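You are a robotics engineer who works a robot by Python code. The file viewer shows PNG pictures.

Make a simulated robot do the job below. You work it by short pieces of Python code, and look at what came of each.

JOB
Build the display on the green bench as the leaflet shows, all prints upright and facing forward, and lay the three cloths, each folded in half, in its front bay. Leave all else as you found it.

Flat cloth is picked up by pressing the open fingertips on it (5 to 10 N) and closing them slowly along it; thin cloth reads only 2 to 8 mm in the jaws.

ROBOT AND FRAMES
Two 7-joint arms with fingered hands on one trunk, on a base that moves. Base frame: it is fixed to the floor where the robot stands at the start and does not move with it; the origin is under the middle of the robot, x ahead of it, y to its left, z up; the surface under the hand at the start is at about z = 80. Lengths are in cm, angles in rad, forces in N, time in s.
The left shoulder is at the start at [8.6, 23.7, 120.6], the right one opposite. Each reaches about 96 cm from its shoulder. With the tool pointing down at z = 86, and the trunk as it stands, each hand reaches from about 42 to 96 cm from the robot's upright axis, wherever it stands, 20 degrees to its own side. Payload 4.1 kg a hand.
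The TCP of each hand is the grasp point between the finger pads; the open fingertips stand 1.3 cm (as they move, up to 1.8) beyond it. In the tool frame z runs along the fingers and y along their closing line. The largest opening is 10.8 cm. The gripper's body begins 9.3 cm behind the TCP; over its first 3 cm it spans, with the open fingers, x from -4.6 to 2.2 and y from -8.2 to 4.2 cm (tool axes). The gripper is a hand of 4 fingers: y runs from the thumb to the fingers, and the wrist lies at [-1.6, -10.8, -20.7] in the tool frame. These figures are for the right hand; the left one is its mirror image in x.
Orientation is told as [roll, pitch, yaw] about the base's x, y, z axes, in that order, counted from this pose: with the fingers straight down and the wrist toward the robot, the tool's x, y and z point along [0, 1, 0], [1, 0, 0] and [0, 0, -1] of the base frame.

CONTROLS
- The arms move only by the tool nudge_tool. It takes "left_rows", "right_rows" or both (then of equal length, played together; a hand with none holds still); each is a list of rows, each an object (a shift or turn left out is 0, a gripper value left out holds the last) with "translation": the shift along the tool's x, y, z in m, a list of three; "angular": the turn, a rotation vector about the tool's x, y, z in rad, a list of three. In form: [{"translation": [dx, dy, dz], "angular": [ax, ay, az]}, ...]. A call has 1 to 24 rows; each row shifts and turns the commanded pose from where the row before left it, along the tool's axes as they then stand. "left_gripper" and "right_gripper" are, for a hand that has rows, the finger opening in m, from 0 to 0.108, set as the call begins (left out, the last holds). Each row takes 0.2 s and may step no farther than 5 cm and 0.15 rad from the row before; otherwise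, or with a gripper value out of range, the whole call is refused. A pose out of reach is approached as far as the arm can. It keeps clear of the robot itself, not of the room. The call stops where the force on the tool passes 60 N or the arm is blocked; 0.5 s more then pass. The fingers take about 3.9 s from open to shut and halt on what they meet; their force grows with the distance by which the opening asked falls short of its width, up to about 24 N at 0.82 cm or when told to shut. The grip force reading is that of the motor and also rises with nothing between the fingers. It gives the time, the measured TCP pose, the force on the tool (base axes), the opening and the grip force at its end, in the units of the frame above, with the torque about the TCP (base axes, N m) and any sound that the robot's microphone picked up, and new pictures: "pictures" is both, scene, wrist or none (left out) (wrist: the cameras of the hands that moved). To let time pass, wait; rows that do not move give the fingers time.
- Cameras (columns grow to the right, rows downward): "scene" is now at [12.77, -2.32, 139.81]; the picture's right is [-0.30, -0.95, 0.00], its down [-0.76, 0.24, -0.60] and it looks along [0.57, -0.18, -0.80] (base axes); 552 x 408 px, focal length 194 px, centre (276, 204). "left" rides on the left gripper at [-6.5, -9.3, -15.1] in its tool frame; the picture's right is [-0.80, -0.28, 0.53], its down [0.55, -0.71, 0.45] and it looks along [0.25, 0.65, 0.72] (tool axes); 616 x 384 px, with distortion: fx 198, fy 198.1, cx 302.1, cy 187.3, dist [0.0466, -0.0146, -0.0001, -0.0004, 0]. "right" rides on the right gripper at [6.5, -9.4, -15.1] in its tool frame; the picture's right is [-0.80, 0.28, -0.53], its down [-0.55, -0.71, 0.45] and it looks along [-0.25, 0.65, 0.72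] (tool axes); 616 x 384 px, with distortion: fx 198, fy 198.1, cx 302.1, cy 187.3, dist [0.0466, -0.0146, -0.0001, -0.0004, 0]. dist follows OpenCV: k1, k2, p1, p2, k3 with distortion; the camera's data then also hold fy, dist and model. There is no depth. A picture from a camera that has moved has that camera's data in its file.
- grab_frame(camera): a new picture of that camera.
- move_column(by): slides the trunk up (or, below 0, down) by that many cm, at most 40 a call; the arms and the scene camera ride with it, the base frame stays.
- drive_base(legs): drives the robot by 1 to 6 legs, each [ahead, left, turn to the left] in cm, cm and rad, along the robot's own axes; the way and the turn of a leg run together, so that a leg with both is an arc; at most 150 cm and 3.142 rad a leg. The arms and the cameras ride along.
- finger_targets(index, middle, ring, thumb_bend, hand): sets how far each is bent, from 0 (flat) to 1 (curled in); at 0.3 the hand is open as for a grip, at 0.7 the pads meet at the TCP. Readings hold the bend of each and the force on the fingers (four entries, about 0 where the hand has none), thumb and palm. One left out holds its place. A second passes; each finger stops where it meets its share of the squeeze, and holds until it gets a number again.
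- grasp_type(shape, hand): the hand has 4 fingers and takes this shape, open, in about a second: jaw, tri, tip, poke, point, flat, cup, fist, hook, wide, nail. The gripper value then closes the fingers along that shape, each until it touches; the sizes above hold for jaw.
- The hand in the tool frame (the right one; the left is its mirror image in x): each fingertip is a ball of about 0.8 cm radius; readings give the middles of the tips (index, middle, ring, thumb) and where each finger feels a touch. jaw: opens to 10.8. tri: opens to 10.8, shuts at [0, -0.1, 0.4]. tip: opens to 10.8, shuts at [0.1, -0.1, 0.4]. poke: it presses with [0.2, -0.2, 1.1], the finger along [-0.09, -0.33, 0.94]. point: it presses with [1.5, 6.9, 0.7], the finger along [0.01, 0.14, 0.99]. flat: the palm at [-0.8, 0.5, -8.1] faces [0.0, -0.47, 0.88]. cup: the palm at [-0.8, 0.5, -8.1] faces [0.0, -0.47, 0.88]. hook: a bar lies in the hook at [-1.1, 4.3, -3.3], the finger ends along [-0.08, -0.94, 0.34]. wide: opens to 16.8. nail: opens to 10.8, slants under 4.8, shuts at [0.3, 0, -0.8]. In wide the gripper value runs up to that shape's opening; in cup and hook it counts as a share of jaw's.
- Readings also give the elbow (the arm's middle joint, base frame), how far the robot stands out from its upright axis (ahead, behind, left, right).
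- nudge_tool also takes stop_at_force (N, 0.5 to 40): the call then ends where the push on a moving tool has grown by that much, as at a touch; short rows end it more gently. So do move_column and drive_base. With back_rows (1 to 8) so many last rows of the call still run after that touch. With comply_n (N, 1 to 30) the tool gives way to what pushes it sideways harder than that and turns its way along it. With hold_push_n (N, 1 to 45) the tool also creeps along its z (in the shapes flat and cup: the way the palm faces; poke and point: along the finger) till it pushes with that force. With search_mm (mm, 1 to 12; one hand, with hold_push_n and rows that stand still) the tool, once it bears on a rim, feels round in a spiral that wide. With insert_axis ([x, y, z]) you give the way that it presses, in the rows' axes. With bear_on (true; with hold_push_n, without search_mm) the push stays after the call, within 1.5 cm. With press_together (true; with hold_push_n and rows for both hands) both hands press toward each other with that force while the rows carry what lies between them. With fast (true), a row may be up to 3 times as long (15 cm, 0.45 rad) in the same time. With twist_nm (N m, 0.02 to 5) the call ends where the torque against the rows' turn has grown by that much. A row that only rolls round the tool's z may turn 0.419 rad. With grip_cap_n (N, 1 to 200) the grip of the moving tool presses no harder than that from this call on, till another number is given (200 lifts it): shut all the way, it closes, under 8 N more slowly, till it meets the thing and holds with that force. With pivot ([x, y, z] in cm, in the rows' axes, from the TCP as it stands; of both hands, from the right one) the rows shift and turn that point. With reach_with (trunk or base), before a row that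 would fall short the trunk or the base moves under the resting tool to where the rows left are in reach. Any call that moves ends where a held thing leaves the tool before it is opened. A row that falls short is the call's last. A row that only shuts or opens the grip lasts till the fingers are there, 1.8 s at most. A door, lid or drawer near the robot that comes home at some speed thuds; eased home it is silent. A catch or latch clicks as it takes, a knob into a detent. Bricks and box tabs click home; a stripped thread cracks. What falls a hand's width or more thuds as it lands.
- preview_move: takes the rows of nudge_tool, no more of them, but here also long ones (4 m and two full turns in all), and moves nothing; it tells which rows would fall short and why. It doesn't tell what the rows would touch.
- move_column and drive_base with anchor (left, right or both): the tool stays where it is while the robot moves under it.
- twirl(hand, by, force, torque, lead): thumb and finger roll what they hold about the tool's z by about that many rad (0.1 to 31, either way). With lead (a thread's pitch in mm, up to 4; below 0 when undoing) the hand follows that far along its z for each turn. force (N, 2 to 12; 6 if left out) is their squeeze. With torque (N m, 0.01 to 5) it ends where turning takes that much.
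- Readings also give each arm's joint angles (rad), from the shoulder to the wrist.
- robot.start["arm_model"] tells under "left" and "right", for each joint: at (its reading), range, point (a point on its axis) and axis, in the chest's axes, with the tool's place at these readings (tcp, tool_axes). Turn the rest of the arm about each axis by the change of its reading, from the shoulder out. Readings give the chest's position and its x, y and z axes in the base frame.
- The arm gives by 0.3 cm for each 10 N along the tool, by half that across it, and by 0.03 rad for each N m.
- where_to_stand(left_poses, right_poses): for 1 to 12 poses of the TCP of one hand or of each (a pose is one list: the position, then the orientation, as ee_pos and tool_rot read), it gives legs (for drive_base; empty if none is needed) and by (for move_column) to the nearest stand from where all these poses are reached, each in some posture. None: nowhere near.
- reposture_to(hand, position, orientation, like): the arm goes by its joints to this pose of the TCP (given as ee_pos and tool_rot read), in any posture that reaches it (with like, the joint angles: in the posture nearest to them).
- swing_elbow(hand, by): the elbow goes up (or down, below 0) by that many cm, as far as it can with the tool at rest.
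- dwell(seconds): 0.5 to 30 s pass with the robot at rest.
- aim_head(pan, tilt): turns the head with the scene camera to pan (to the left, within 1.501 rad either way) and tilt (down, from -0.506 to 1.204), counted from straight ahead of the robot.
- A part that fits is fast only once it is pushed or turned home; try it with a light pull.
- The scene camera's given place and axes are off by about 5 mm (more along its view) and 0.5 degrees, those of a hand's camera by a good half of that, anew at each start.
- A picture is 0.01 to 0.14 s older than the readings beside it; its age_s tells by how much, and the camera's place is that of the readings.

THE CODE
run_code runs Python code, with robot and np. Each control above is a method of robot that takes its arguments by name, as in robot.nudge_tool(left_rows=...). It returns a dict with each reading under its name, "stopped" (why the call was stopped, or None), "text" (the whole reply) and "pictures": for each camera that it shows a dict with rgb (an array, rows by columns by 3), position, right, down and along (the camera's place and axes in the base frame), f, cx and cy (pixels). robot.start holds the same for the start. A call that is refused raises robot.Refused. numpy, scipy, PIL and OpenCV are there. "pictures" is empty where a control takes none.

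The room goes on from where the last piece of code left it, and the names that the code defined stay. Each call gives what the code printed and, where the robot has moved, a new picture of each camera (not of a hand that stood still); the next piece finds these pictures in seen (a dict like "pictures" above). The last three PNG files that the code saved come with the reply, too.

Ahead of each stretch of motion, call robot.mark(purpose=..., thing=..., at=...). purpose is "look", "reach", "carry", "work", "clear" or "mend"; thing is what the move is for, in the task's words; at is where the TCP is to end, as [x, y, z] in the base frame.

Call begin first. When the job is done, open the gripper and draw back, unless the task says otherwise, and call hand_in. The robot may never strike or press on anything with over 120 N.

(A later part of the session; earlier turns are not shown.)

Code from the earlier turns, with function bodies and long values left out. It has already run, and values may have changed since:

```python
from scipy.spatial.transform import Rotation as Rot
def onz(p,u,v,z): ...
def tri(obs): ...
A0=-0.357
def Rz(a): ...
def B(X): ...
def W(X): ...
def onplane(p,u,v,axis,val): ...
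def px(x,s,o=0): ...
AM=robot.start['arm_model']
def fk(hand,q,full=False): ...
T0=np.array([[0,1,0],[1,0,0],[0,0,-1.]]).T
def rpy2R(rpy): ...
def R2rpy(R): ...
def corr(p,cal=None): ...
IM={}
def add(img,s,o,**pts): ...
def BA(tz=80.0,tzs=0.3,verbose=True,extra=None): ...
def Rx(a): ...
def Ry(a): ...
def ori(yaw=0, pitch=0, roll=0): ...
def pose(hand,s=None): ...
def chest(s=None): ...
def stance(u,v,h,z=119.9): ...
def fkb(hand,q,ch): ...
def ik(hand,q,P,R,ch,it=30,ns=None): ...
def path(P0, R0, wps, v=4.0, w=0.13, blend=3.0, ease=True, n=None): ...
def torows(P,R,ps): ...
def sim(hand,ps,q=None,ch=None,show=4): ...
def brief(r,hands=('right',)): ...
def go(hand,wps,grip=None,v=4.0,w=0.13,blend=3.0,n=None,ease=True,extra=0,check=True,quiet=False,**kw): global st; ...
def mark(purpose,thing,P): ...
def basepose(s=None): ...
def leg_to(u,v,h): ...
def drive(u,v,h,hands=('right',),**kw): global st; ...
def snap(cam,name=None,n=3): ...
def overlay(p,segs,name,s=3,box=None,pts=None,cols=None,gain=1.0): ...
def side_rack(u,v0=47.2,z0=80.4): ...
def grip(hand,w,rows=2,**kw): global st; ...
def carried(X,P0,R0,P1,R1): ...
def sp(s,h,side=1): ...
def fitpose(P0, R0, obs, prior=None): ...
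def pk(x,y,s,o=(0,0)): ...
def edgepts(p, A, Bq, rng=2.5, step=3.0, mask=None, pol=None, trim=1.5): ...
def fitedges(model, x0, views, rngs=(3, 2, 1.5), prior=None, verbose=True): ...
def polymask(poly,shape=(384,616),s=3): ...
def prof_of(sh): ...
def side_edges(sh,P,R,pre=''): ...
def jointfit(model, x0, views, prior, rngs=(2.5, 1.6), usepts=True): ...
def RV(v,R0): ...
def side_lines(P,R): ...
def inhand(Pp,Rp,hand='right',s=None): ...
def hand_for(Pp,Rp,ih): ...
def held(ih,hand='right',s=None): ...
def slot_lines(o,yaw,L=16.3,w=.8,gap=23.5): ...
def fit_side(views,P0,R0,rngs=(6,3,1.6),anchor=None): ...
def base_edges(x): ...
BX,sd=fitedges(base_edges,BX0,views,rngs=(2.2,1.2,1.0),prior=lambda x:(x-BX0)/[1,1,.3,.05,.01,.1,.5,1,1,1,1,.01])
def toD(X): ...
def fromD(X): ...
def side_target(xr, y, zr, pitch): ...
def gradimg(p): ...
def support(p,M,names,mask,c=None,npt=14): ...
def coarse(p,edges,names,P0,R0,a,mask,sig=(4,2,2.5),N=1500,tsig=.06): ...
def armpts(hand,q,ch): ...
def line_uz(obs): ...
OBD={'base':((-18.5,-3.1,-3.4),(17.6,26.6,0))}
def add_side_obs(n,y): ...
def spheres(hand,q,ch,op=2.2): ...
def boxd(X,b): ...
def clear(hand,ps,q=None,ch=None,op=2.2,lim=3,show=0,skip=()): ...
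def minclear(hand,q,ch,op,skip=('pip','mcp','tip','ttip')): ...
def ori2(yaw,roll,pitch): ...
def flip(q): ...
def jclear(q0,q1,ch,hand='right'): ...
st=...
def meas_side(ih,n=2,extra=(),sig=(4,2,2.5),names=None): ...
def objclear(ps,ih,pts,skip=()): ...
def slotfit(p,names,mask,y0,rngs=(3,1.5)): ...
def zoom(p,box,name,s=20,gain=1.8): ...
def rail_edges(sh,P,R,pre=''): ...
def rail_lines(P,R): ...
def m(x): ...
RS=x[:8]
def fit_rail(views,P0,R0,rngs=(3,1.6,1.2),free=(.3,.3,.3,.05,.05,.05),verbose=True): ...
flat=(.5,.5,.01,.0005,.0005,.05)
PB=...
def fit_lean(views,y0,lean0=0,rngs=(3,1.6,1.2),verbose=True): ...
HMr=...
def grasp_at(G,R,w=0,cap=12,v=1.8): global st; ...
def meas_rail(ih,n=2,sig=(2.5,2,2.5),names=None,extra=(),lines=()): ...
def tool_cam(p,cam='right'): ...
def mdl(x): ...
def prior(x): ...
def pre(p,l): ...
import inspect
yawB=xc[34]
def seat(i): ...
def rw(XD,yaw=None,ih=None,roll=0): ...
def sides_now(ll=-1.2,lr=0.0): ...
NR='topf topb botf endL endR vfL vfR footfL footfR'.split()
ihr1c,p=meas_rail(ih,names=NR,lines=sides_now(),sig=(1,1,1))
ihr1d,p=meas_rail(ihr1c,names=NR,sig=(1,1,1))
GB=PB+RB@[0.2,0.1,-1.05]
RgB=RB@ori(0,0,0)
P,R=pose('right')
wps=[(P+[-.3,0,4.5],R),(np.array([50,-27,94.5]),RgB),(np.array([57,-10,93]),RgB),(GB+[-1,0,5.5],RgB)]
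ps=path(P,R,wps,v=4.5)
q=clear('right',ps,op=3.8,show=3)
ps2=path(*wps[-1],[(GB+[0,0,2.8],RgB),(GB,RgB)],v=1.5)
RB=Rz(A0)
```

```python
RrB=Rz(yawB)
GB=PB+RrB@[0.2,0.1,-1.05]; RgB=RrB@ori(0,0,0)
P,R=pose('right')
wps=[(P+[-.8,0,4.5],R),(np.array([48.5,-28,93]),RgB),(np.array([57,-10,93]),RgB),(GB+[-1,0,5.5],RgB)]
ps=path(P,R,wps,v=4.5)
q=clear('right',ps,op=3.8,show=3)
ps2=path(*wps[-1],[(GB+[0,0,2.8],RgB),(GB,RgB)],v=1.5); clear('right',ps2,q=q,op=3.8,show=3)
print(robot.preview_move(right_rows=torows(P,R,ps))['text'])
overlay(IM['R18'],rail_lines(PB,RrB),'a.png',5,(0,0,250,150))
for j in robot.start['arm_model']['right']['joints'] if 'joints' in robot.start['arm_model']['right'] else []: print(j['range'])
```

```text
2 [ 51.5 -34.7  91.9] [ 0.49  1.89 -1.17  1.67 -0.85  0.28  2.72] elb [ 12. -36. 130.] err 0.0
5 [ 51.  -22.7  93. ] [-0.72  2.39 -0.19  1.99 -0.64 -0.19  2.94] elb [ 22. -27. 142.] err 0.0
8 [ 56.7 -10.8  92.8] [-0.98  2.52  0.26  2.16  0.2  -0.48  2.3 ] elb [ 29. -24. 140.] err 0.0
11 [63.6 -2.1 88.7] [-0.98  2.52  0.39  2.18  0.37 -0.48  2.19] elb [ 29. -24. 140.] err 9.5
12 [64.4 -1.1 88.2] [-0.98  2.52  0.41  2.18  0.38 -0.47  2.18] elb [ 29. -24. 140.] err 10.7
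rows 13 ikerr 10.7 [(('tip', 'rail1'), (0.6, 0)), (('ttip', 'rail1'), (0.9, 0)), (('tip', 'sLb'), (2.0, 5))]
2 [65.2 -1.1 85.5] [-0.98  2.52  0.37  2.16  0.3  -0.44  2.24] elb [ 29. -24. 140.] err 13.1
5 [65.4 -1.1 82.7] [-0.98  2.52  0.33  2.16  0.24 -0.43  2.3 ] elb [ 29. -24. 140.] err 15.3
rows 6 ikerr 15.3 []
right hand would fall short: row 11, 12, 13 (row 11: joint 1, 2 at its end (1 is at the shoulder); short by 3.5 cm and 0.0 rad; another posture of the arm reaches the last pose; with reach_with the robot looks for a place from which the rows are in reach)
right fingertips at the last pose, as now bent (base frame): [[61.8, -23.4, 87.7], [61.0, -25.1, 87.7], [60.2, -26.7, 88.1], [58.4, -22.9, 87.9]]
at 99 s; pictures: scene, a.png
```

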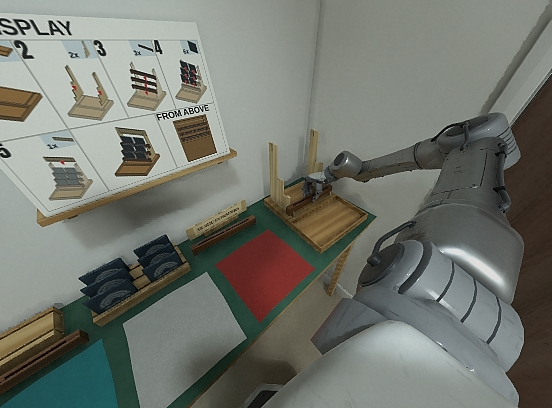

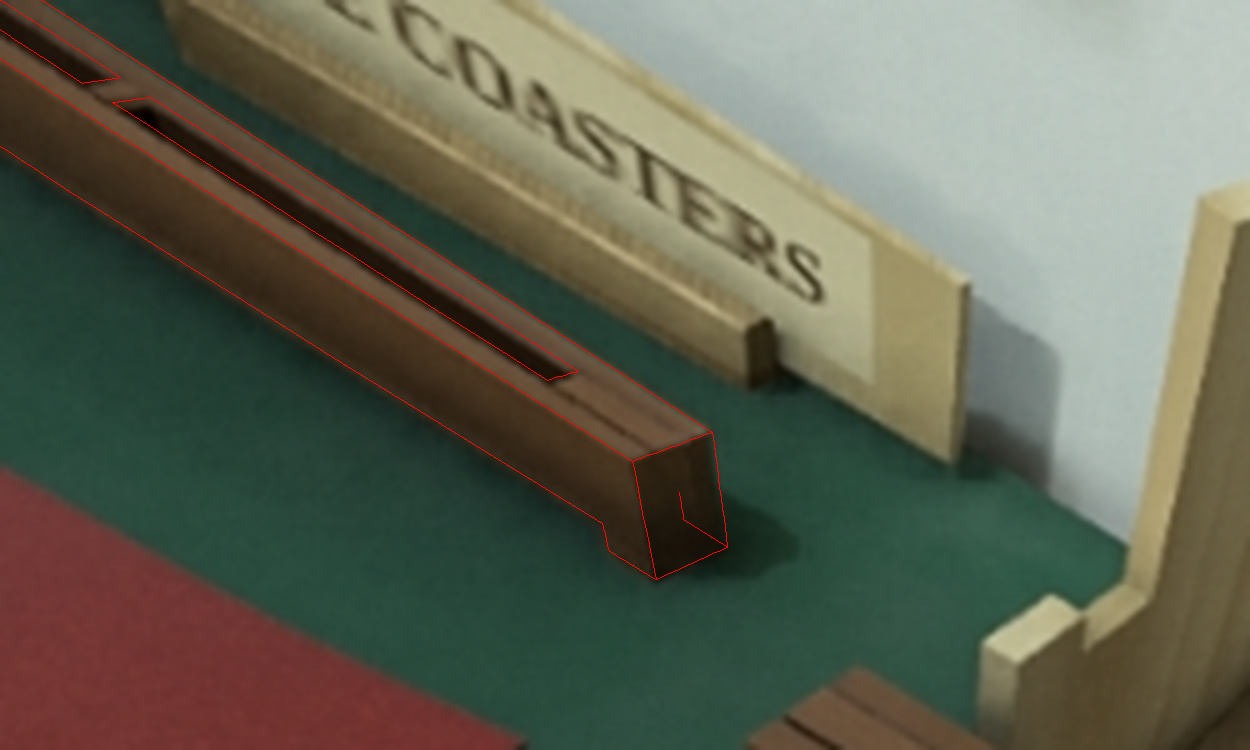

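```python
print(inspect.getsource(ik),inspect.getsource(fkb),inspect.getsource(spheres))
print(AM['right'] if isinstance(AM,dict) else AM)
def sols(hand,P,R,ch=None,N=60,seed=0):
    ch=ch or chest(); rng=np.random.default_rng(seed); out=[]
    J=robot.start['arm_model'][hand]; J=J['joints'] if isinstance(J,dict) and 'joints' in J else J
    return J
print(sols('right',GB,RgB))
```

```text
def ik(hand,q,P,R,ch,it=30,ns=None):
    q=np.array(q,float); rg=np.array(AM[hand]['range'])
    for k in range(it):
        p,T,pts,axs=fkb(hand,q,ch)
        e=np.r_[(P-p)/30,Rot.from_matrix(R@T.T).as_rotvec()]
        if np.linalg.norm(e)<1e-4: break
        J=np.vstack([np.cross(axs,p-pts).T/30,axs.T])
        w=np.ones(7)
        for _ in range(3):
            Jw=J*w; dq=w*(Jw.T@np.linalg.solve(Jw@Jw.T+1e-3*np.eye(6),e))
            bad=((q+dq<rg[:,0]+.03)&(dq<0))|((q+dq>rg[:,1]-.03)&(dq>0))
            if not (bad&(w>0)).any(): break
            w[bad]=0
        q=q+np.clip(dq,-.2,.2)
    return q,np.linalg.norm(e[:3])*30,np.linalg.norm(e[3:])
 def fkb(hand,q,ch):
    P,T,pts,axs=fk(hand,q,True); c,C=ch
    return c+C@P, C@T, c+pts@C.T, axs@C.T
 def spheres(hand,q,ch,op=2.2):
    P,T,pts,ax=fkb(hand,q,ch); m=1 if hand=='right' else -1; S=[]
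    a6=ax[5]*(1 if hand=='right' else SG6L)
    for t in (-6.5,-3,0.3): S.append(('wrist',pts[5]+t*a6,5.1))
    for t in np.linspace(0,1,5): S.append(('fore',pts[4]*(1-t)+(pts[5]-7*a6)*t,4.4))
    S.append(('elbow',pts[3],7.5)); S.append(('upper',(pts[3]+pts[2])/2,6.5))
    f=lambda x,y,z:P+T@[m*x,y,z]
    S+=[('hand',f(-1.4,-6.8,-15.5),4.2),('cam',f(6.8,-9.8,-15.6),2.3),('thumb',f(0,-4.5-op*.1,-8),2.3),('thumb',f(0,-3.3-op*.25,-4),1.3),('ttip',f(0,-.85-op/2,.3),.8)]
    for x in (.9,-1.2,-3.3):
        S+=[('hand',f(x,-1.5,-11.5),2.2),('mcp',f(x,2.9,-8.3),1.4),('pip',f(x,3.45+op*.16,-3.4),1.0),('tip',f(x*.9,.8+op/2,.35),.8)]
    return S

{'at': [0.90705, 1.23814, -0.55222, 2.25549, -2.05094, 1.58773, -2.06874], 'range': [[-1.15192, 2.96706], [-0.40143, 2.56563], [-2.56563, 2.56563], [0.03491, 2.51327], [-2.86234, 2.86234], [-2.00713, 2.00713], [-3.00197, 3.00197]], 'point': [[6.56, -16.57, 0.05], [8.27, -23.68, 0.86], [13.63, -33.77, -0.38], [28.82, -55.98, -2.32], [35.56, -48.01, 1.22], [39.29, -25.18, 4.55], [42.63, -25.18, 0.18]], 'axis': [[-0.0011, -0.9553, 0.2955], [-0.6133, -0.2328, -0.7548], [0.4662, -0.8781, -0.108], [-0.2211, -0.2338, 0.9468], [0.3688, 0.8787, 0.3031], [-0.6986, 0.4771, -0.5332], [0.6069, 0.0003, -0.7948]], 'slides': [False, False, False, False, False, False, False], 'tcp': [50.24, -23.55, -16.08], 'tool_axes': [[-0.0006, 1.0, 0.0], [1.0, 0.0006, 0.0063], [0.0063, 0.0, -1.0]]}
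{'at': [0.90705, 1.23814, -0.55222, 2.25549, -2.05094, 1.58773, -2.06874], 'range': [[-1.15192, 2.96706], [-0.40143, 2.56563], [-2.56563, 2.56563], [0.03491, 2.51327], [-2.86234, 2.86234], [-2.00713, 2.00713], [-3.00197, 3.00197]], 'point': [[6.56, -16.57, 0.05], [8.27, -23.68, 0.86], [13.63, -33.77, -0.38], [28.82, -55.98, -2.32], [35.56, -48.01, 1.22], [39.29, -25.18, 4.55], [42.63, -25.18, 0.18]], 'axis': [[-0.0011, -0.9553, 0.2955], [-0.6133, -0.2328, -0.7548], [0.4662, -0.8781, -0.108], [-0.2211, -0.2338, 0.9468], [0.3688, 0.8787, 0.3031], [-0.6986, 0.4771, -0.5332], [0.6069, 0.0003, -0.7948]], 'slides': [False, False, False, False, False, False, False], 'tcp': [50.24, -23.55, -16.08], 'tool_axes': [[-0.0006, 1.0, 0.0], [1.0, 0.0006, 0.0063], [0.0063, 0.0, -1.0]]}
at 99 s; pictures: none, as the robot has not moved
```

```python
def sols(hand,P,R,ch=None,N=150,seed=0,show=True,filt=None):
    ch=ch or chest(); rng=np.random.default_rng(seed); out=[]; rg=np.array(AM[hand]['range'])
    for k in range(N):
        q0=rg[:,0]+(rg[:,1]-rg[:,0])*rng.uniform(.1,.9,7); q0[:4]=np.array([.5,1.4,-.8*(1 if hand=='right' else -1),1.8])*[1 if hand=='right' else -1,1,1,1]+rng.normal(0,.5,4)
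        q0=np.clip(q0,rg[:,0]+.05,rg[:,1]-.05)
        q,e1,e2=ik(hand,q0,P,R,ch,it=50)
        if e1<.05 and e2<.005 and (filt is None or filt(q)): out.append((fkb(hand,q,ch)[2][3],q))
    out.sort(key=lambda a:a[0][2]); keep=[]
    for e,q in out:
        if all(np.abs(q-k).max()>.35 for _,k in keep): keep.append((e,q))
    if show:
        for e,q in keep: print(e.round(0),q)
    return keep
P,R=pose('right')
print('display');k1=sols('right',P+[-.8,0,4.5],R,filt=lambda q:q[6]>-.3)
print('railB');k2=sols('right',GB+[0,0,5],RgB,filt=lambda q:q[6]>-.3)
```

```text
display
[ 19. -25.  93.] [ 0.21  0.7   0.62  1.77  0.85 -1.69 -0.18]
[  9. -35. 107.] [-0.13  1.21  0.25  1.79  1.25 -1.1   0.14]
[  9. -37. 112.] [-0.14  1.36  0.13  1.38 -1.51  0.92  2.85]
[  9. -38. 118.] [-0.24  1.52  0.02  1.79  1.43 -0.72  0.24]
[ 11. -37. 122.] [-0.1   1.67 -0.35  1.42 -0.99  0.55  2.69]
[ 12. -37. 126.] [ 0.11  1.77 -0.72  1.46 -0.73  0.43  2.52]
[ 11. -37. 126.] [-0.12  1.76 -0.33  1.8   1.59 -0.44  0.27]
[ 13. -37. 128.] [ 0.44  1.82 -1.13  1.51 -0.54  0.36  2.39]
[ 13. -37. 128.] [ 0.17  1.83 -0.69  1.82  1.64 -0.36  0.27]
[ 14. -36. 129.] [ 0.76  1.84 -1.5   1.54 -0.43  0.32  2.29]
[ 13. -36. 130.] [ 0.65  1.86 -1.22  1.84  1.67 -0.31  0.26]
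[ 14. -36. 130.] [ 1.12  1.86 -1.72  1.84  1.67 -0.28  0.25]
[ 17. -34. 133.] [-1.12  2.09  0.46  1.71  2.14 -0.19 -0.05]
[ 19. -32. 135.] [-0.99  2.19  0.03  1.72  1.05  0.19  1.09]
[ 23. -29. 138.] [-0.98  2.35 -0.1   1.75  1.41  0.32  0.85]
railB
[29. -2. 87.] [ 0.43  0.11 -0.04  1.94 -0.01 -1.72  0.24]
[30.  9. 88.] [ 0.53 -0.19  0.25  1.9  -0.26 -1.69 -0.11]
[ 29. -15.  91.] [ 0.44  0.51 -0.37  2.    0.29 -1.64  0.69]
[ 30. -24.  99.] [ 0.56  0.84 -0.69  2.04  0.48 -1.47  1.05]
[ 33. -29. 111.] [ 0.86  1.1  -1.16  2.07  0.57 -1.23  1.39]
[ 36. -28. 119.] [ 1.18  1.18 -1.6   2.08  0.57 -1.05  1.63]
[ 39. -25. 128.] [ 1.56  1.15 -2.13  2.06  0.5  -0.84  1.94]
[ 41. -20. 134.] [ 1.81  1.02 -2.49  2.03  0.36 -0.67  2.26]
at 99 s; pictures: none, as the robot has not moved
```

```python
def ypr(R):
    e=Rot.from_matrix(R@T0.T).as_euler('ZYX',degrees=True); return np.round([e[0],-e[1],e[2]],1)   # as ori(yaw,pitch,roll)
q0=np.array(st['right_joint angles']); ch=chest()
qa,_,_=ik('right',q0,P+[-.8,0,4.5],R,ch); qb_,_,_=ik('right',[.86,1.1,-1.16,2.07,.57,-1.23,1.39],GB+[-1,0,5.5],RgB,ch)
for t in np.linspace(0,1,7):
    p_,T_,_,_=fkb('right',qa+(qb_-qa)*t,ch); print(p_.round(1),ypr(T_))
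def tryp(hand,wps,op=3.8,show=3,**kw):
    P,R=pose(hand); ps=path(P,R,wps,**kw); q=clear(hand,ps,op=op,show=show)
    rows=torows(P,R,ps)
    if len(rows)<=24: print(robot.preview_move(**{hand+'_rows':rows})['text'].split('\n')[0])
    return ps,q
for yw,pt,rl in [(-20,0,0),(-25,-5,0),(-15,-12,0),(-20,-10,8)]:
    wps=[(P+[-.8,0,4.5],R),(np.array([49.5,-28,94]),ori(yw,pt,rl)),(np.array([57,-11,93]),ori(yw*.7,pt*.5,rl*.5)),(GB+[-1,0,5.5],RgB)]
    print(yw,pt,rl); tryp('right',wps,v=4.5,show=4)
```

```text
[ 53.3 -38.7  91.3] [-1.4  0.5  5.3]
[ 61.1 -32.1  91.8] [-2.3 13.   8.9]
[ 66.6 -26.2  92.5] [-6.6 20.2 11.8]
[ 69.7 -20.5  92.3] [-11.2  21.5  13.2]
[ 70.5 -14.3  91.1] [-13.1  17.6  11.7]
[68.7 -7.6 89.4] [-10.8  10.1   7. ]
[64.4 -1.1 88.2] [-4.4  0.  -0. ]
-20 0 0
3 [ 50.5 -30.8  93.3] [ 1.61  1.92 -2.41  1.78 -0.7   0.06  2.66] elb [ 12. -36. 131.] err 3.0
7 [ 55.3 -14.9  93.2] [ 1.26  1.65 -1.77  2.36  0.54 -0.97  1.72] elb [ 22. -35. 128.] err 0.0
11 [63.6 -2.2 88.7] [ 1.29  1.24 -1.75  2.15  0.55 -1.01  1.73] elb [ 35. -29. 123.] err 0.0
12 [64.4 -1.1 88.2] [ 1.29  1.21 -1.75  2.12  0.55 -1.    1.72] elb [ 36. -28. 122.] err 0.0
rows 13 ikerr 3.0 [(('tip', 'rail1'), (0.6, 0)), (('ttip', 'rail1'), (0.9, 0)), (('tip', 'sLb'), (2.0, 5)), (('tip', 'sign'), (2.9, 12))]
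right hand would fall short: row 8, 9, 10, 11 (row 8: joint 5, 6, 7 at its end (1 is at the shoulder); short by 2.4 cm and 0.0 rad; another posture of the arm reaches the last pose; with reach_with the robot looks for a place from which the rows are in reach)
-25 -5 0
3 [ 51.2 -32.7  92.8] [ 0.03  1.98 -0.75  1.73 -0.87  0.23  2.96] elb [ 11. -35. 133.] err 2.1
7 [ 53.7 -18.4  93.4] [ 0.3   1.52 -0.57  2.33  0.77 -1.25  1.4 ] elb [ 17. -37. 117.] err 0.0
11 [62.  -4.4 89.8] [ 0.62  1.08 -0.83  2.18  0.57 -1.42  1.28] elb [ 29. -30. 106.] err 0.0
13 [64.4 -1.1 88.2] [ 0.67  0.99 -0.88  2.1   0.53 -1.38  1.22] elb [ 31. -27. 105.] err 0.0
rows 14 ikerr 5.2 [(('tip', 'rail1'), (0.7, 0)), (('ttip', 'rail1'), (0.8, 0)), (('tip', 'sLb'), (2.1, 6)), (('tip', 'sign'), (2.9, 13))]
right hand would fall short: row 6, 7, 8, 9, 10 (row 6: joint 6, 7 at its end (1 is at the shoulder); short by 1.0 cm and 0.017 rad; another posture of the arm reaches the last pose; with reach_with the robot looks for a place from which the rows are in reach)
-15 -12 0
3 [ 50.5 -30.8  93.3] [ 1.35  1.9  -2.14  1.72 -0.54  0.23  2.48] elb [ 12. -36. 131.] err 3.5
7 [ 55.3 -14.9  93.2] [ 1.77  1.59 -2.32  2.29  0.73 -0.78  1.64] elb [ 24. -33. 133.] err 0.0
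11 [63.6 -2.2 88.7] [ 1.61  1.19 -2.18  2.12  0.49 -0.84  1.96] elb [ 37. -26. 130.] err 0.0
12 [64.4 -1.1 88.2] [ 1.6   1.16 -2.17  2.1   0.48 -0.84  1.97] elb [ 38. -25. 129.] err 0.0
rows 13 ikerr 5.2 [(('tip', 'rail1'), (0.3, 5)), (('ttip', 'rail1'), (0.9, 0)), (('pip', 'sLb'), (1.0, 5)), (('tip', 'sLb'), (2.0, 5)), (('tip', 'sLa'), (2.5, 5)), (('tip', 'sign'), (2.9, 12))]
right hand would fall short: row 5, 6, 7, 12 (row 5: joint 6, 7 at its end (1 is at the shoulder); short by 1.0 cm and 0.017 rad; another posture of the arm reaches the last pose; with reach_with the robot looks for a place from which the rows are in reach)
-20 -10 8
3 [ 51.  -32.3  92.9] [-0.73  2.1  -0.06  1.69 -0.65  0.22  2.91] elb [ 16. -33. 135.] err 0.0
7 [ 54.  -17.7  93.4] [-0.81  2.48 -0.06  1.99 -0.3  -0.12  2.96] elb [ 25. -25. 142.] err 0.8
11 [62.1 -4.2 89.7] [-1.1   2.48  0.35  1.92 -0.44 -0.21  2.96] elb [ 29. -26. 137.] err 6.2
13 [64.4 -1.1 88.2] [-1.1   2.48  0.39  1.92 -0.5  -0.2   2.96] elb [ 29. -26. 137.] err 9.6
rows 14 ikerr 9.6 [(('tip', 'rail1'), (0.7, 0)), (('ttip', 'rail1'), (0.8, 0)), (('tip', 'sLb'), (2.0, 6)), (('pip', 'sLb'), (2.9, 6))]
right hand would fall short: row 6, 7, 12 (row 6: joint 6, 7 at its end (1 is at the shoulder); short by 3.6 cm and 0.017 rad; another posture of the arm reaches the last pose; with reach_with the robot looks for a place from which the rows are in reach)
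at 99 s; pictures: scene
```

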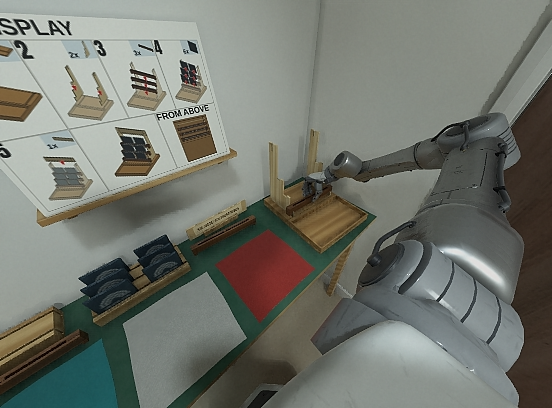

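```python
for (y1,p1,r1),(y2,p2,r2),(y3,p3,r3) in [((-2,6,7),(-8,17,12),(-11,14,10)),((-3,8,8),(-12,22,14),(-12,15,10)),((-4,5,6),(-15,15,10),(-12,10,7))]:
    wps=[(P+[-.8,0,4.8],ori(y1,p1,r1)),(np.array([49.5,-28,94]),ori(y2,p2,r2)),(np.array([57,-11,93]),ori(y3,p3,r3)),(GB+[-1,0,5.5],RgB)]
    tryp('right',wps,v=4.0,show=2)
```

```text
1 [ 53.4 -38.4  90.3] [ 0.17  1.81 -0.92  1.57 -0.27  0.24  2.12] elb [ 12. -37. 127.] err 0.0
3 [ 51.2 -32.8  92.9] [-0.82  1.74  0.12  1.84 -0.09 -0.    1.92] elb [  6. -37. 127.] err 0.0
5 [ 50.4 -26.   93.9] [-0.82  1.67  0.15  2.07 -0.17 -0.25  1.98] elb [  4. -37. 125.] err 0.0
7 [ 53.4 -19.3  93.5] [-0.19  1.73 -0.46  2.23 -0.03 -0.53  1.92] elb [ 10. -37. 124.] err 0.0
9 [ 56.4 -12.5  93. ] [ 0.22  1.51 -0.72  2.34  0.2  -0.88  1.65] elb [ 15. -37. 116.] err 0.0
11 [60.2 -6.7 90.9] [ 0.53  1.28 -0.9   2.28  0.39 -1.14  1.46] elb [ 24. -34. 111.] err 0.0
13 [63.7 -2.  88.6] [ 0.73  1.1  -1.01  2.14  0.53 -1.29  1.34] elb [ 31. -29. 109.] err 0.0
14 [64.4 -1.1 88.2] [ 0.76  1.07 -1.02  2.11  0.56 -1.31  1.32] elb [ 32. -28. 108.] err 0.0
rows 15 ikerr 0.0 [(('tip', 'rail1'), (0.7, 0)), (('ttip', 'rail1'), (0.8, 0)), (('tip', 'sLb'), (1.7, 6)), (('tip', 'sign'), (2.9, 14))]
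every row is in reach
1 [ 53.4 -38.4  90.3] [ 0.04  1.8  -0.8   1.6  -0.16  0.21  2.01] elb [ 12. -37. 126.] err 0.0
3 [ 51.2 -32.8  92.9] [-0.76  1.65  0.1   1.89 -0.04 -0.07  1.83] elb [  4. -37. 124.] err 0.0
5 [ 50.4 -26.   93.9] [-0.72  1.52  0.09  2.12 -0.14 -0.33  1.86] elb [  2. -37. 120.] err 0.0
7 [ 53.4 -19.3  93.5] [-0.27  1.64 -0.36  2.24 -0.07 -0.59  1.9 ] elb [  9. -38. 121.] err 0.0
9 [ 56.4 -12.5  93. ] [ 0.19  1.48 -0.69  2.34  0.16 -0.91  1.66] elb [ 15. -37. 115.] err 0.0
11 [60.2 -6.7 90.9] [ 0.51  1.27 -0.88  2.28  0.37 -1.16  1.46] elb [ 24. -34. 110.] err 0.0
13 [63.7 -2.  88.6] [ 0.72  1.09 -0.99  2.14  0.53 -1.29  1.33] elb [ 31. -29. 108.] err 0.0
14 [64.4 -1.1 88.2] [ 0.75  1.06 -1.01  2.11  0.56 -1.31  1.31] elb [ 32. -28. 108.] err 0.0
rows 15 ikerr 0.0 [(('tip', 'rail1'), (0.7, 0)), (('ttip', 'rail1'), (0.8, 0)), (('tip', 'sLb'), (1.8, 6)), (('tip', 'sign'), (2.9, 14))]
every row is in reach
1 [ 53.4 -38.4  90.3] [ 0.25  1.82 -1.    1.57 -0.37  0.23  2.24] elb [ 13. -37. 127.] err 0.0
3 [ 51.2 -32.8  92.9] [-1.01  1.83  0.27  1.84 -0.3  -0.08  2.25] elb [  8. -36. 129.] err 0.0
5 [ 50.4 -26.   93.9] [-0.97  1.78  0.24  2.12 -0.15 -0.41  2.11] elb [  7. -37. 128.] err 0.0
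7 [ 53.4 -19.3  93.5] [-0.95  2.15  0.13  2.15 -0.31 -0.54  2.57] elb [ 18. -33. 135.] err 0.0
9 [ 56.4 -12.5  93. ] [-1.04  2.41  0.23  2.17 -0.18 -0.64  2.67] elb [ 26. -28. 138.] err 0.0
11 [60.2 -6.7 90.9] [-1.04  2.41  0.38  2.19  0.15 -0.56  2.34] elb [ 27. -27. 138.] err 5.3
13 [63.7 -2.  88.6] [-1.04  2.41  0.48  2.2   0.37 -0.51  2.1 ] elb [ 27. -27. 138.] err 10.7
14 [64.4 -1.1 88.2] [-1.04  2.41  0.49  2.2   0.41 -0.51  2.06] elb [ 27. -27. 138.] err 11.7
rows 15 ikerr 11.7 [(('tip', 'rail1'), (0.7, 0)), (('ttip', 'rail1'), (0.8, 0)), (('tip', 'sLb'), (1.8, 6))]
every row is in reach
at 99 s; pictures: scene
```

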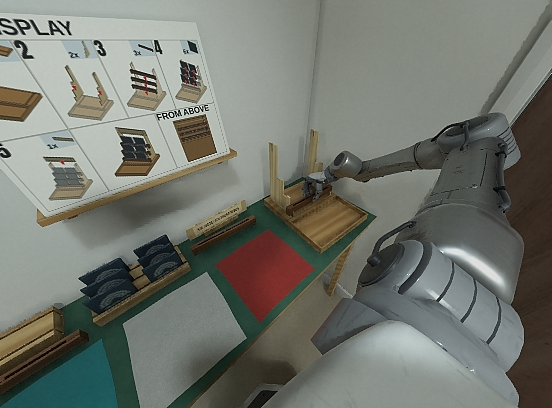

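```python
P,R=pose('right')
wps=[(P+[-.5,0,4.8],ori(-2,5,7)),(np.array([48.8,-28,94.5]),ori(-9,19,13)),(np.array([57,-11,93]),ori(-11,14,10)),(GB+[-1,0,5],RgB)]
ps,q=tryp('right',wps,v=4.0,show=0)
mark('clear','first rail',P)
grip('right',3.8,rows=1)
mark('reach','second rail',GB)
go('right',wps,v=4.0)
p=snap('right','R21'); 
PB,RrB=fit_rail([(p,NR+['slotfL','slotbL'],HMr,.3)],PB,RrB,free=flat); print(PB,np.degrees(Rot.from_matrix(RrB).as_rotvec()))
overlay(p,rail_lines(PB,RrB),'a.png',3)
```

```text
rows 15 ikerr 0.0 [(('ttip', 'rail1'), (0.7, 0)), (('tip', 'rail1'), (0.8, 0)), (('tip', 'sLb'), (2.2, 6)), (('tip', 'sign'), (2.6, 14))]
every row is in reach
t 100.4 stopped: None | base [10.88, 22.6, -0.35]
right P [ 54.11 -38.67  86.8 ] z_t [ 0.01  0.09 -1.  ] y_t [ 1.   -0.02  0.01] F [ 0.2  0.7 -1.1] M [ 0.2  -0.02  0.1 ] w 3.81 gf 0.1
   q [0.379, 1.733, -1.105, 1.463, -0.538, 0.312, 2.337] elb [ 14. -37. 124.] ff [0.0, 0.0, 0.1, 0.0, 0.0, 0.0]
  > left_mean force: [0.95, -0.63, 0.79]
  > right_mean force: [0.15, 0.4, -0.83]
  > right joints allow a turn about the tool's z of: [0.0, -1.92]
   tips [[0.89, 2.64, 0.38], [-0.93, 2.6, 0.42], [-2.9, 2.84, 0.07], [-0.21, -2.76, 0.38]]
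t 105.4 stopped: None | base [10.88, 22.6, -0.35]
right P [64.56 -1.2  87.61] z_t [-0. -0. -1.] y_t [ 1.   -0.08  0.  ] F [-0.8  1.7 -0.2] M [-0.07 -0.13 -0.18] w 3.81 gf 0.0
   q [0.698, 1.035, -0.951, 2.108, 0.534, -1.337, 1.274] elb [ 32. -28. 106.] ff [0.0, 0.1, 0.0, 0.0, 0.1, 0.0]
  > right joints allow a turn about the tool's z of: [1.745, -4.014]
r:topf(33) +0.3 r:endR(1) +0.2 r:vfR(1) +0.4 r:slotfL(22) +0.1 r:slotbL(24) -0.2
d [0.17 0.12 0.  ] [ 0.  -0.  -0.2] sd [0.01 0.06 0.01] [0.03 0.03 0.11]
[65.38 -1.06 83.72] [ 0.  -0.  -4.6]
at 105 s; pictures: scene, right, a.png
```

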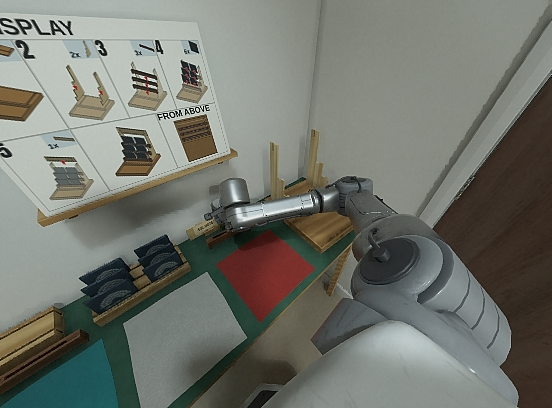

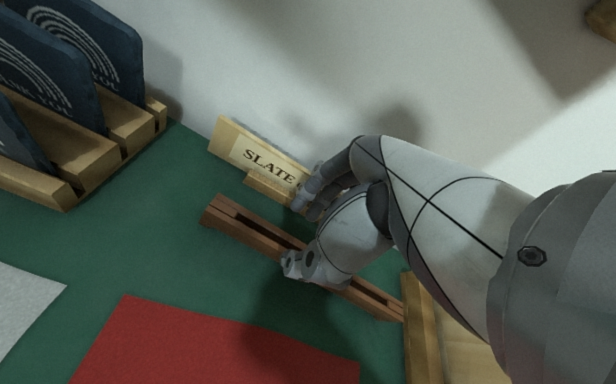

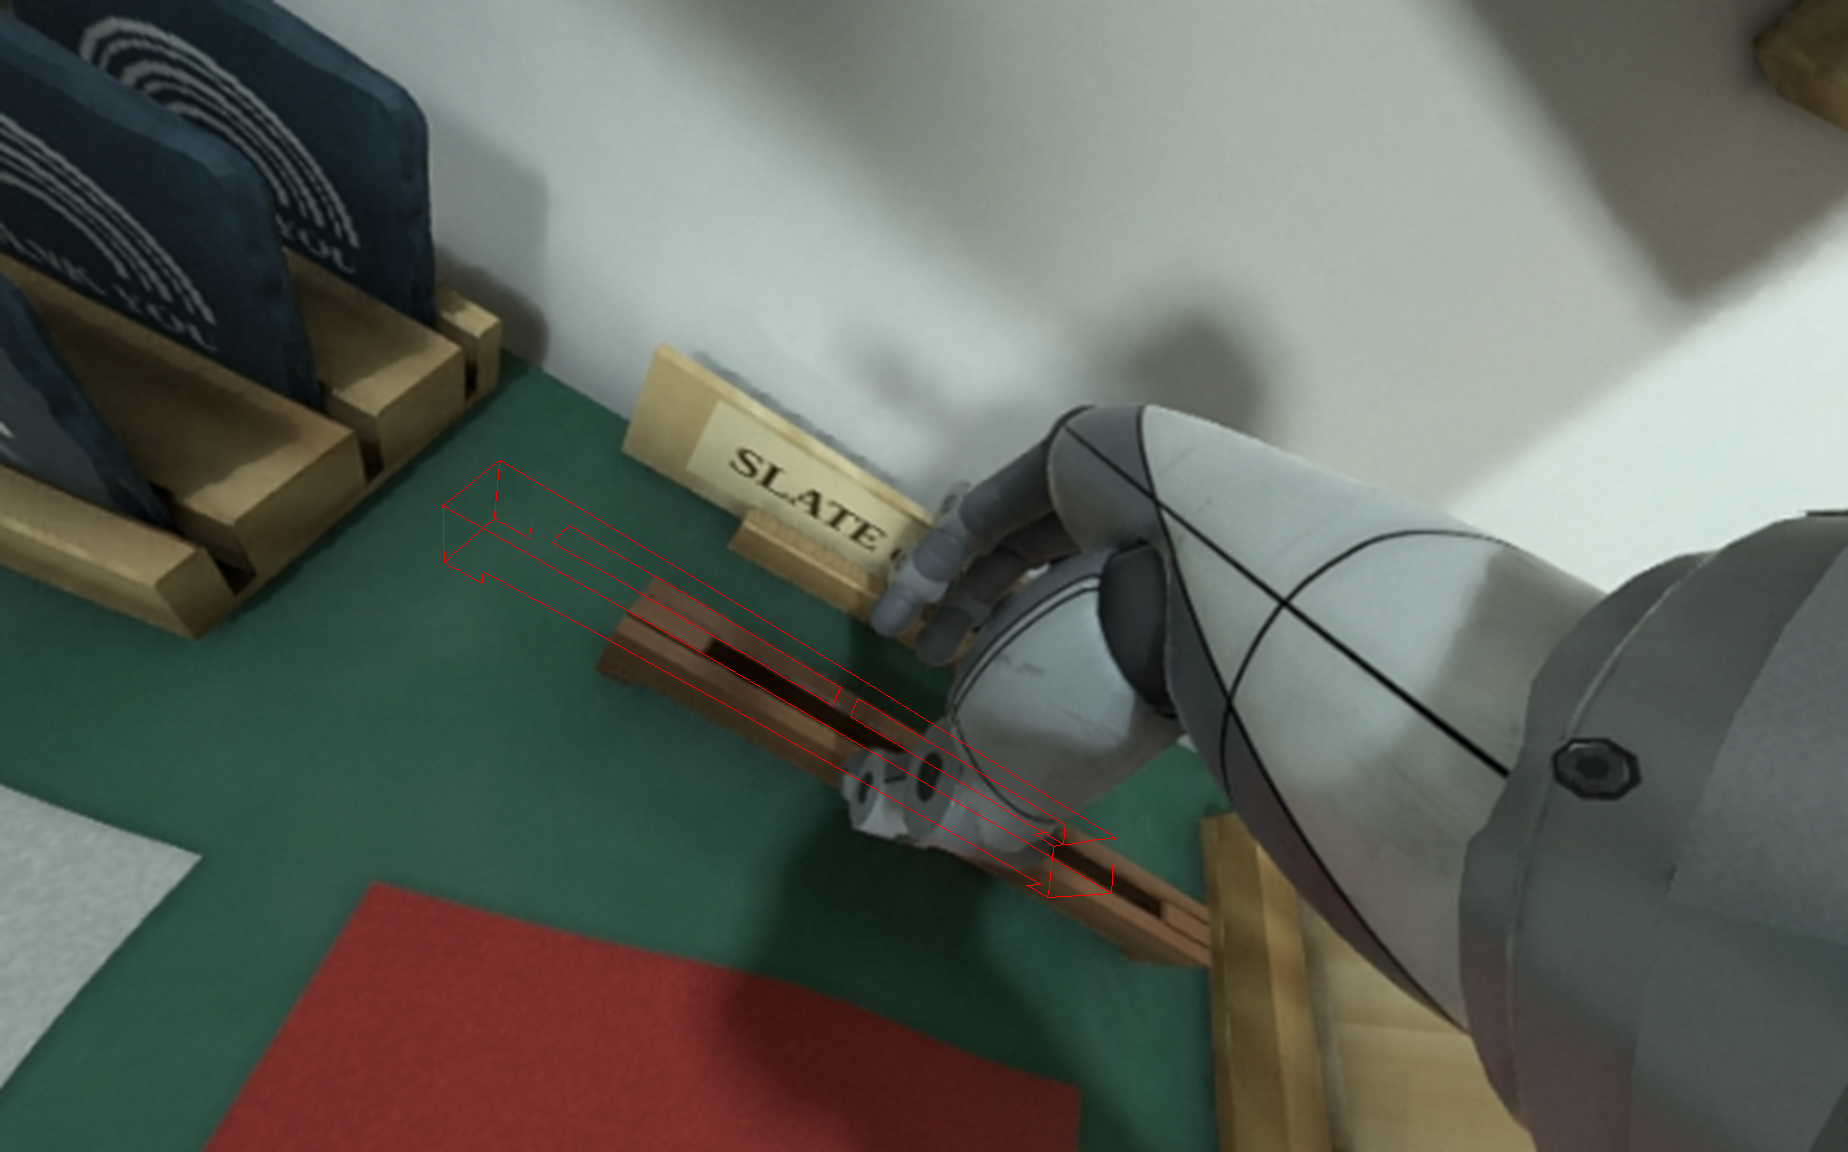

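```python
p=snap('right','R21')
red=np.array([(31.8,8.4,80.1),(31.9,-16.25,80.1),(57.2,-16.3,80.1),(56.8,8.6,80.1),(31.8,8.4,80.1)])
white=np.array([(32.5,38.3,80.1),(31.3,13.4,80.1),(56.4,12.1,80.1),(57.5,37.1,80.1),(32.5,38.3,80.1)])
overlay(p,rail_lines(PB,RrB)+[red,white]+[np.array(v) for v in base_edges(BX).values()],'a.png',3)
s=snap('scene','S8'); overlay(s,rail_lines(PB,RrB)+[red,white]+[np.array(v) for v in base_edges(BX).values()],'b.png',5,(100,100,400,330))
print(p['position'],B(p['position']),pose('right')[0], st['robot x, y, heading'], st['trunk travel'] if 'trunk travel' in st else '')
```

```text
[ 54.44 -13.75 102.73] [ 55.81   6.14 102.73] [64.56 -1.2  87.61] [10.88, 22.6, -0.35]
at 105 s; pictures: a.png, b.png
```

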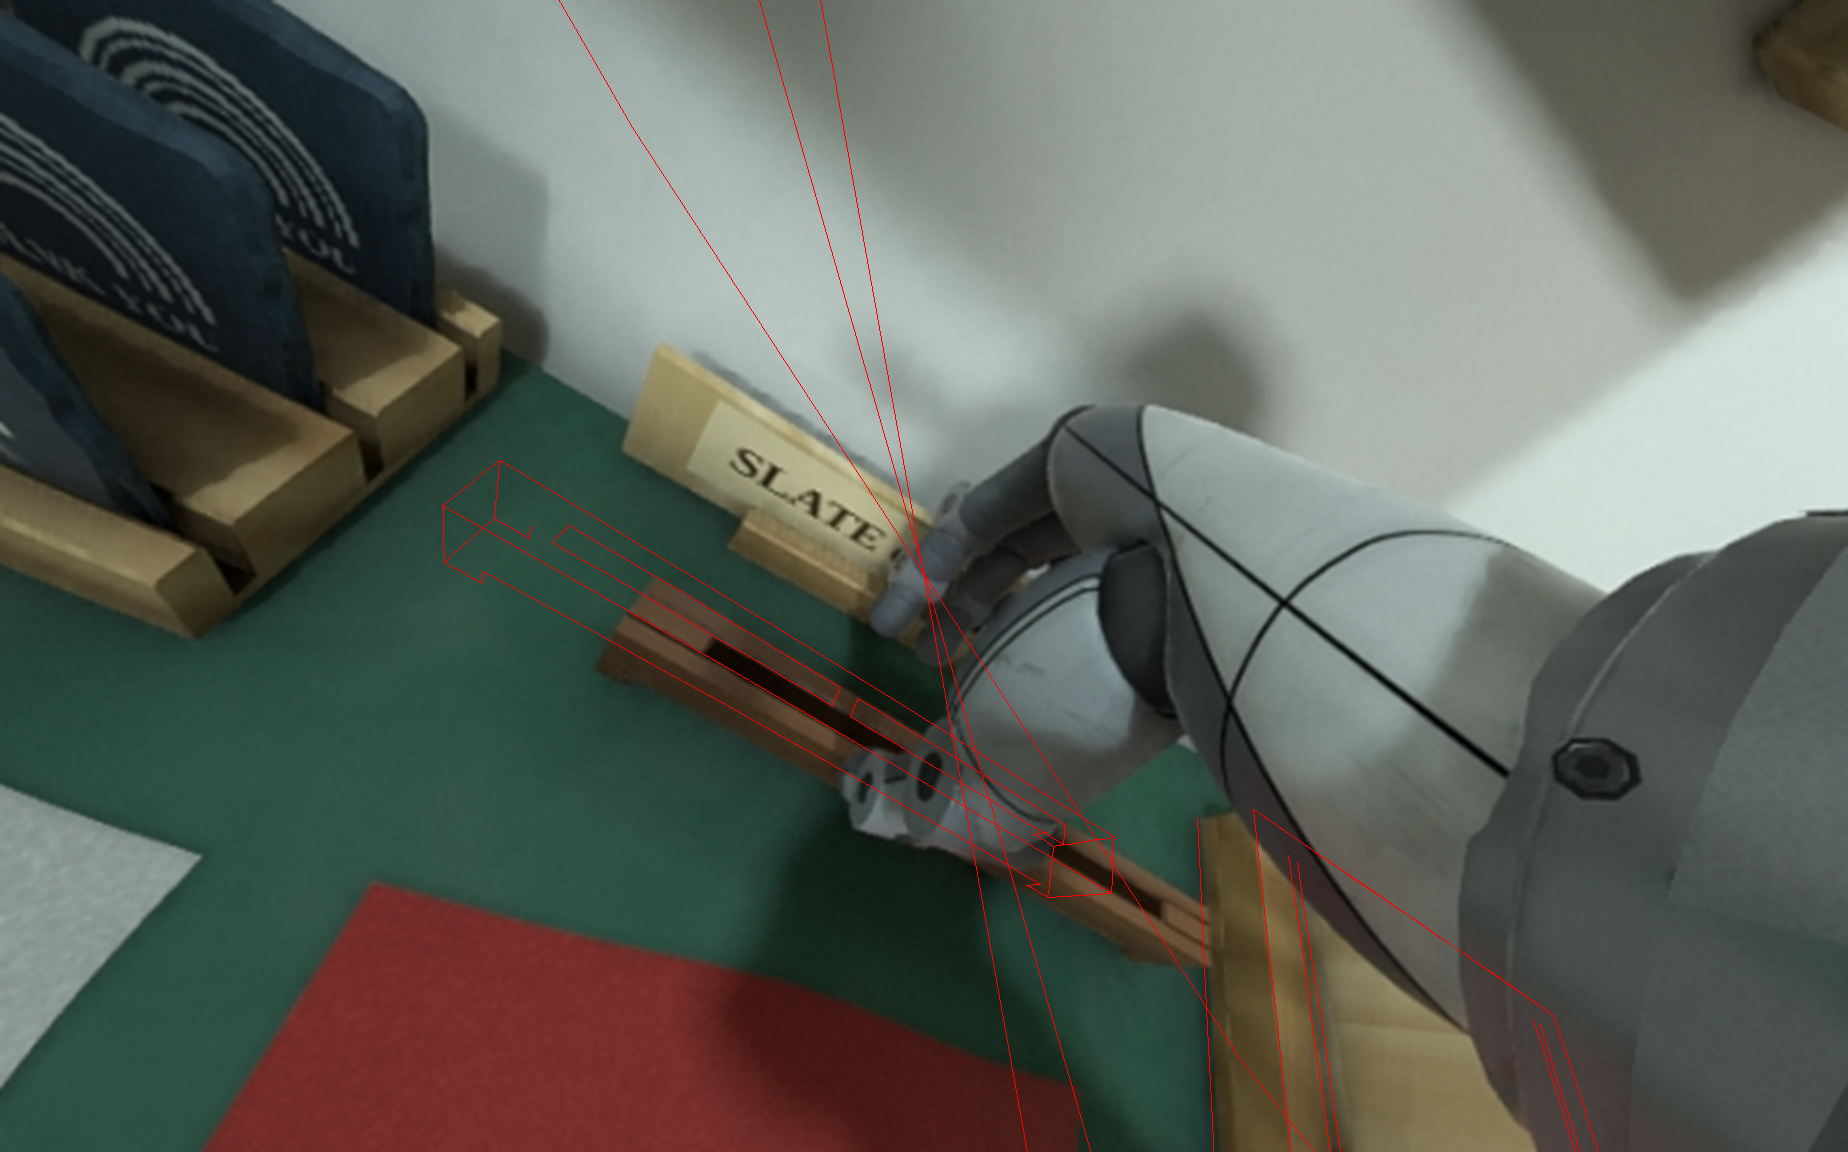

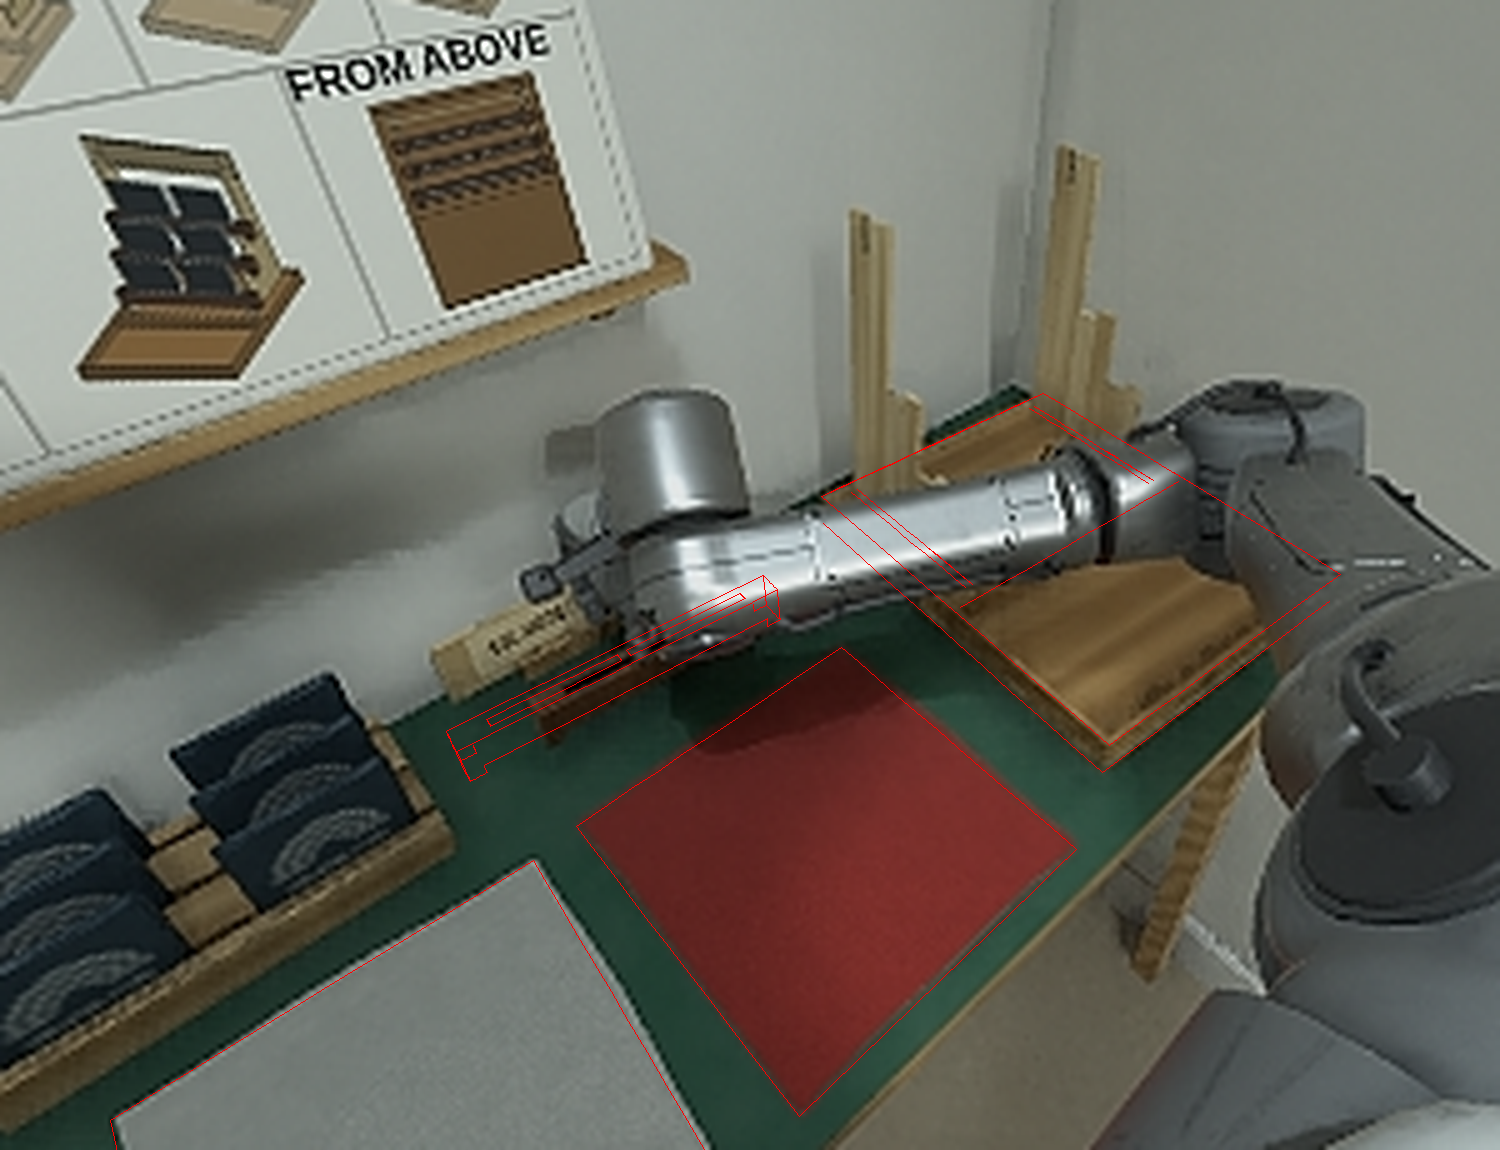

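```python
print(st['text'][-600:])
c=corr(p)
for nm,xy in (('topL front',(612/3,637/3)),('topL back',(655/3,580/3)),('slot R end',(1163/3,905/3))): print(nm,B(onz(c,*xy,83.72)) if False else onz(c,*xy,83.72))
best=max(((support(p,rail_edges(RS,PB+RrB@[dx,dy,0],RrB),NR+['slotfL','slotbL','slotfR','slotbR','soL','soR'],HMr),dx,dy) for dx in np.arange(-1,1.1,.2) for dy in np.arange(-9,-3,.2)))
print(best)
PB_old=PB.copy()
PB,RrB=fit_rail([(p,NR+['slotfL','slotbL','slotfR','slotbR','soL','soR'],HMr,.3)],PB+RrB@[best[1],best[2],0],RrB,free=flat); print(PB,np.degrees(Rot.from_matrix(RrB).as_rotvec()))
overlay(p,rail_lines(PB,RrB),'a.png',6,(180,100,440,350),gain=1.4)
```

```text
finger forces: [0.0, 0.1, 0.0, 0.0, 0.1, 0.0]
right_fingertips: [[0.89, 2.64, 0.38], [-0.93, 2.6, 0.42], [-2.9, 2.84, 0.07], [-0.21, -2.76, 0.38]]
right_joint angles: [0.698, 1.035, -0.951, 2.108, 0.534, -1.337, 1.274]
right_elbow: [19.7, -37.4, 106.4]
right joints allow a turn about the tool's z of: [1.745, -4.014]
trunk travel left (down, up): [-70.5, 23.5]
robot x, y, heading: [10.88, 22.6, -0.35]
stands out: [69.0, 29.0, 69.0, 60.0]
chest position: [11.1, 22.4, 119.8]
chest axes: [[0.9377, -0.3475, -0.0026], [0.3475, 0.9377, -0.0007], [0.0027, -0.0003, 1.0]]
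head pan, tilt: [-0.749, 0.702]
topL front [ 62.24 -15.98  83.72]
topL back [ 64.4  -16.95  83.72]
slot R end [ 53.52 -38.67  83.72]
(np.float64(1655.0132299781928), np.float64(-0.6000000000000001), np.float64(-5.600000000000012))
r:topf(46) -0.4 r:topb(46) -0.5 r:botf(42) -0.0 r:endL(7) +0.1 r:endR(5) -0.5 r:vfL(4) +0.2 r:vfR(7) -0.3 r:footfL(4) -0.1 r:footfR(2) -0.1 r:slotfL(17) +0.3 r:slotbL(19) +0.4 r:slotfR(14) -0.4 r:slotbR(13) -0.3 r:soL(1) +0.7 r:soR(2) +0.1
d [-0.09 -0.1   0.  ] [-0.01 -0.    0.48] sd [0.01 0.01 0.01] [0.03 0.03 0.03]
[64.24 -6.69 83.72] [-0.01 -0.   -4.13]
at 105 s; pictures: a.png
```

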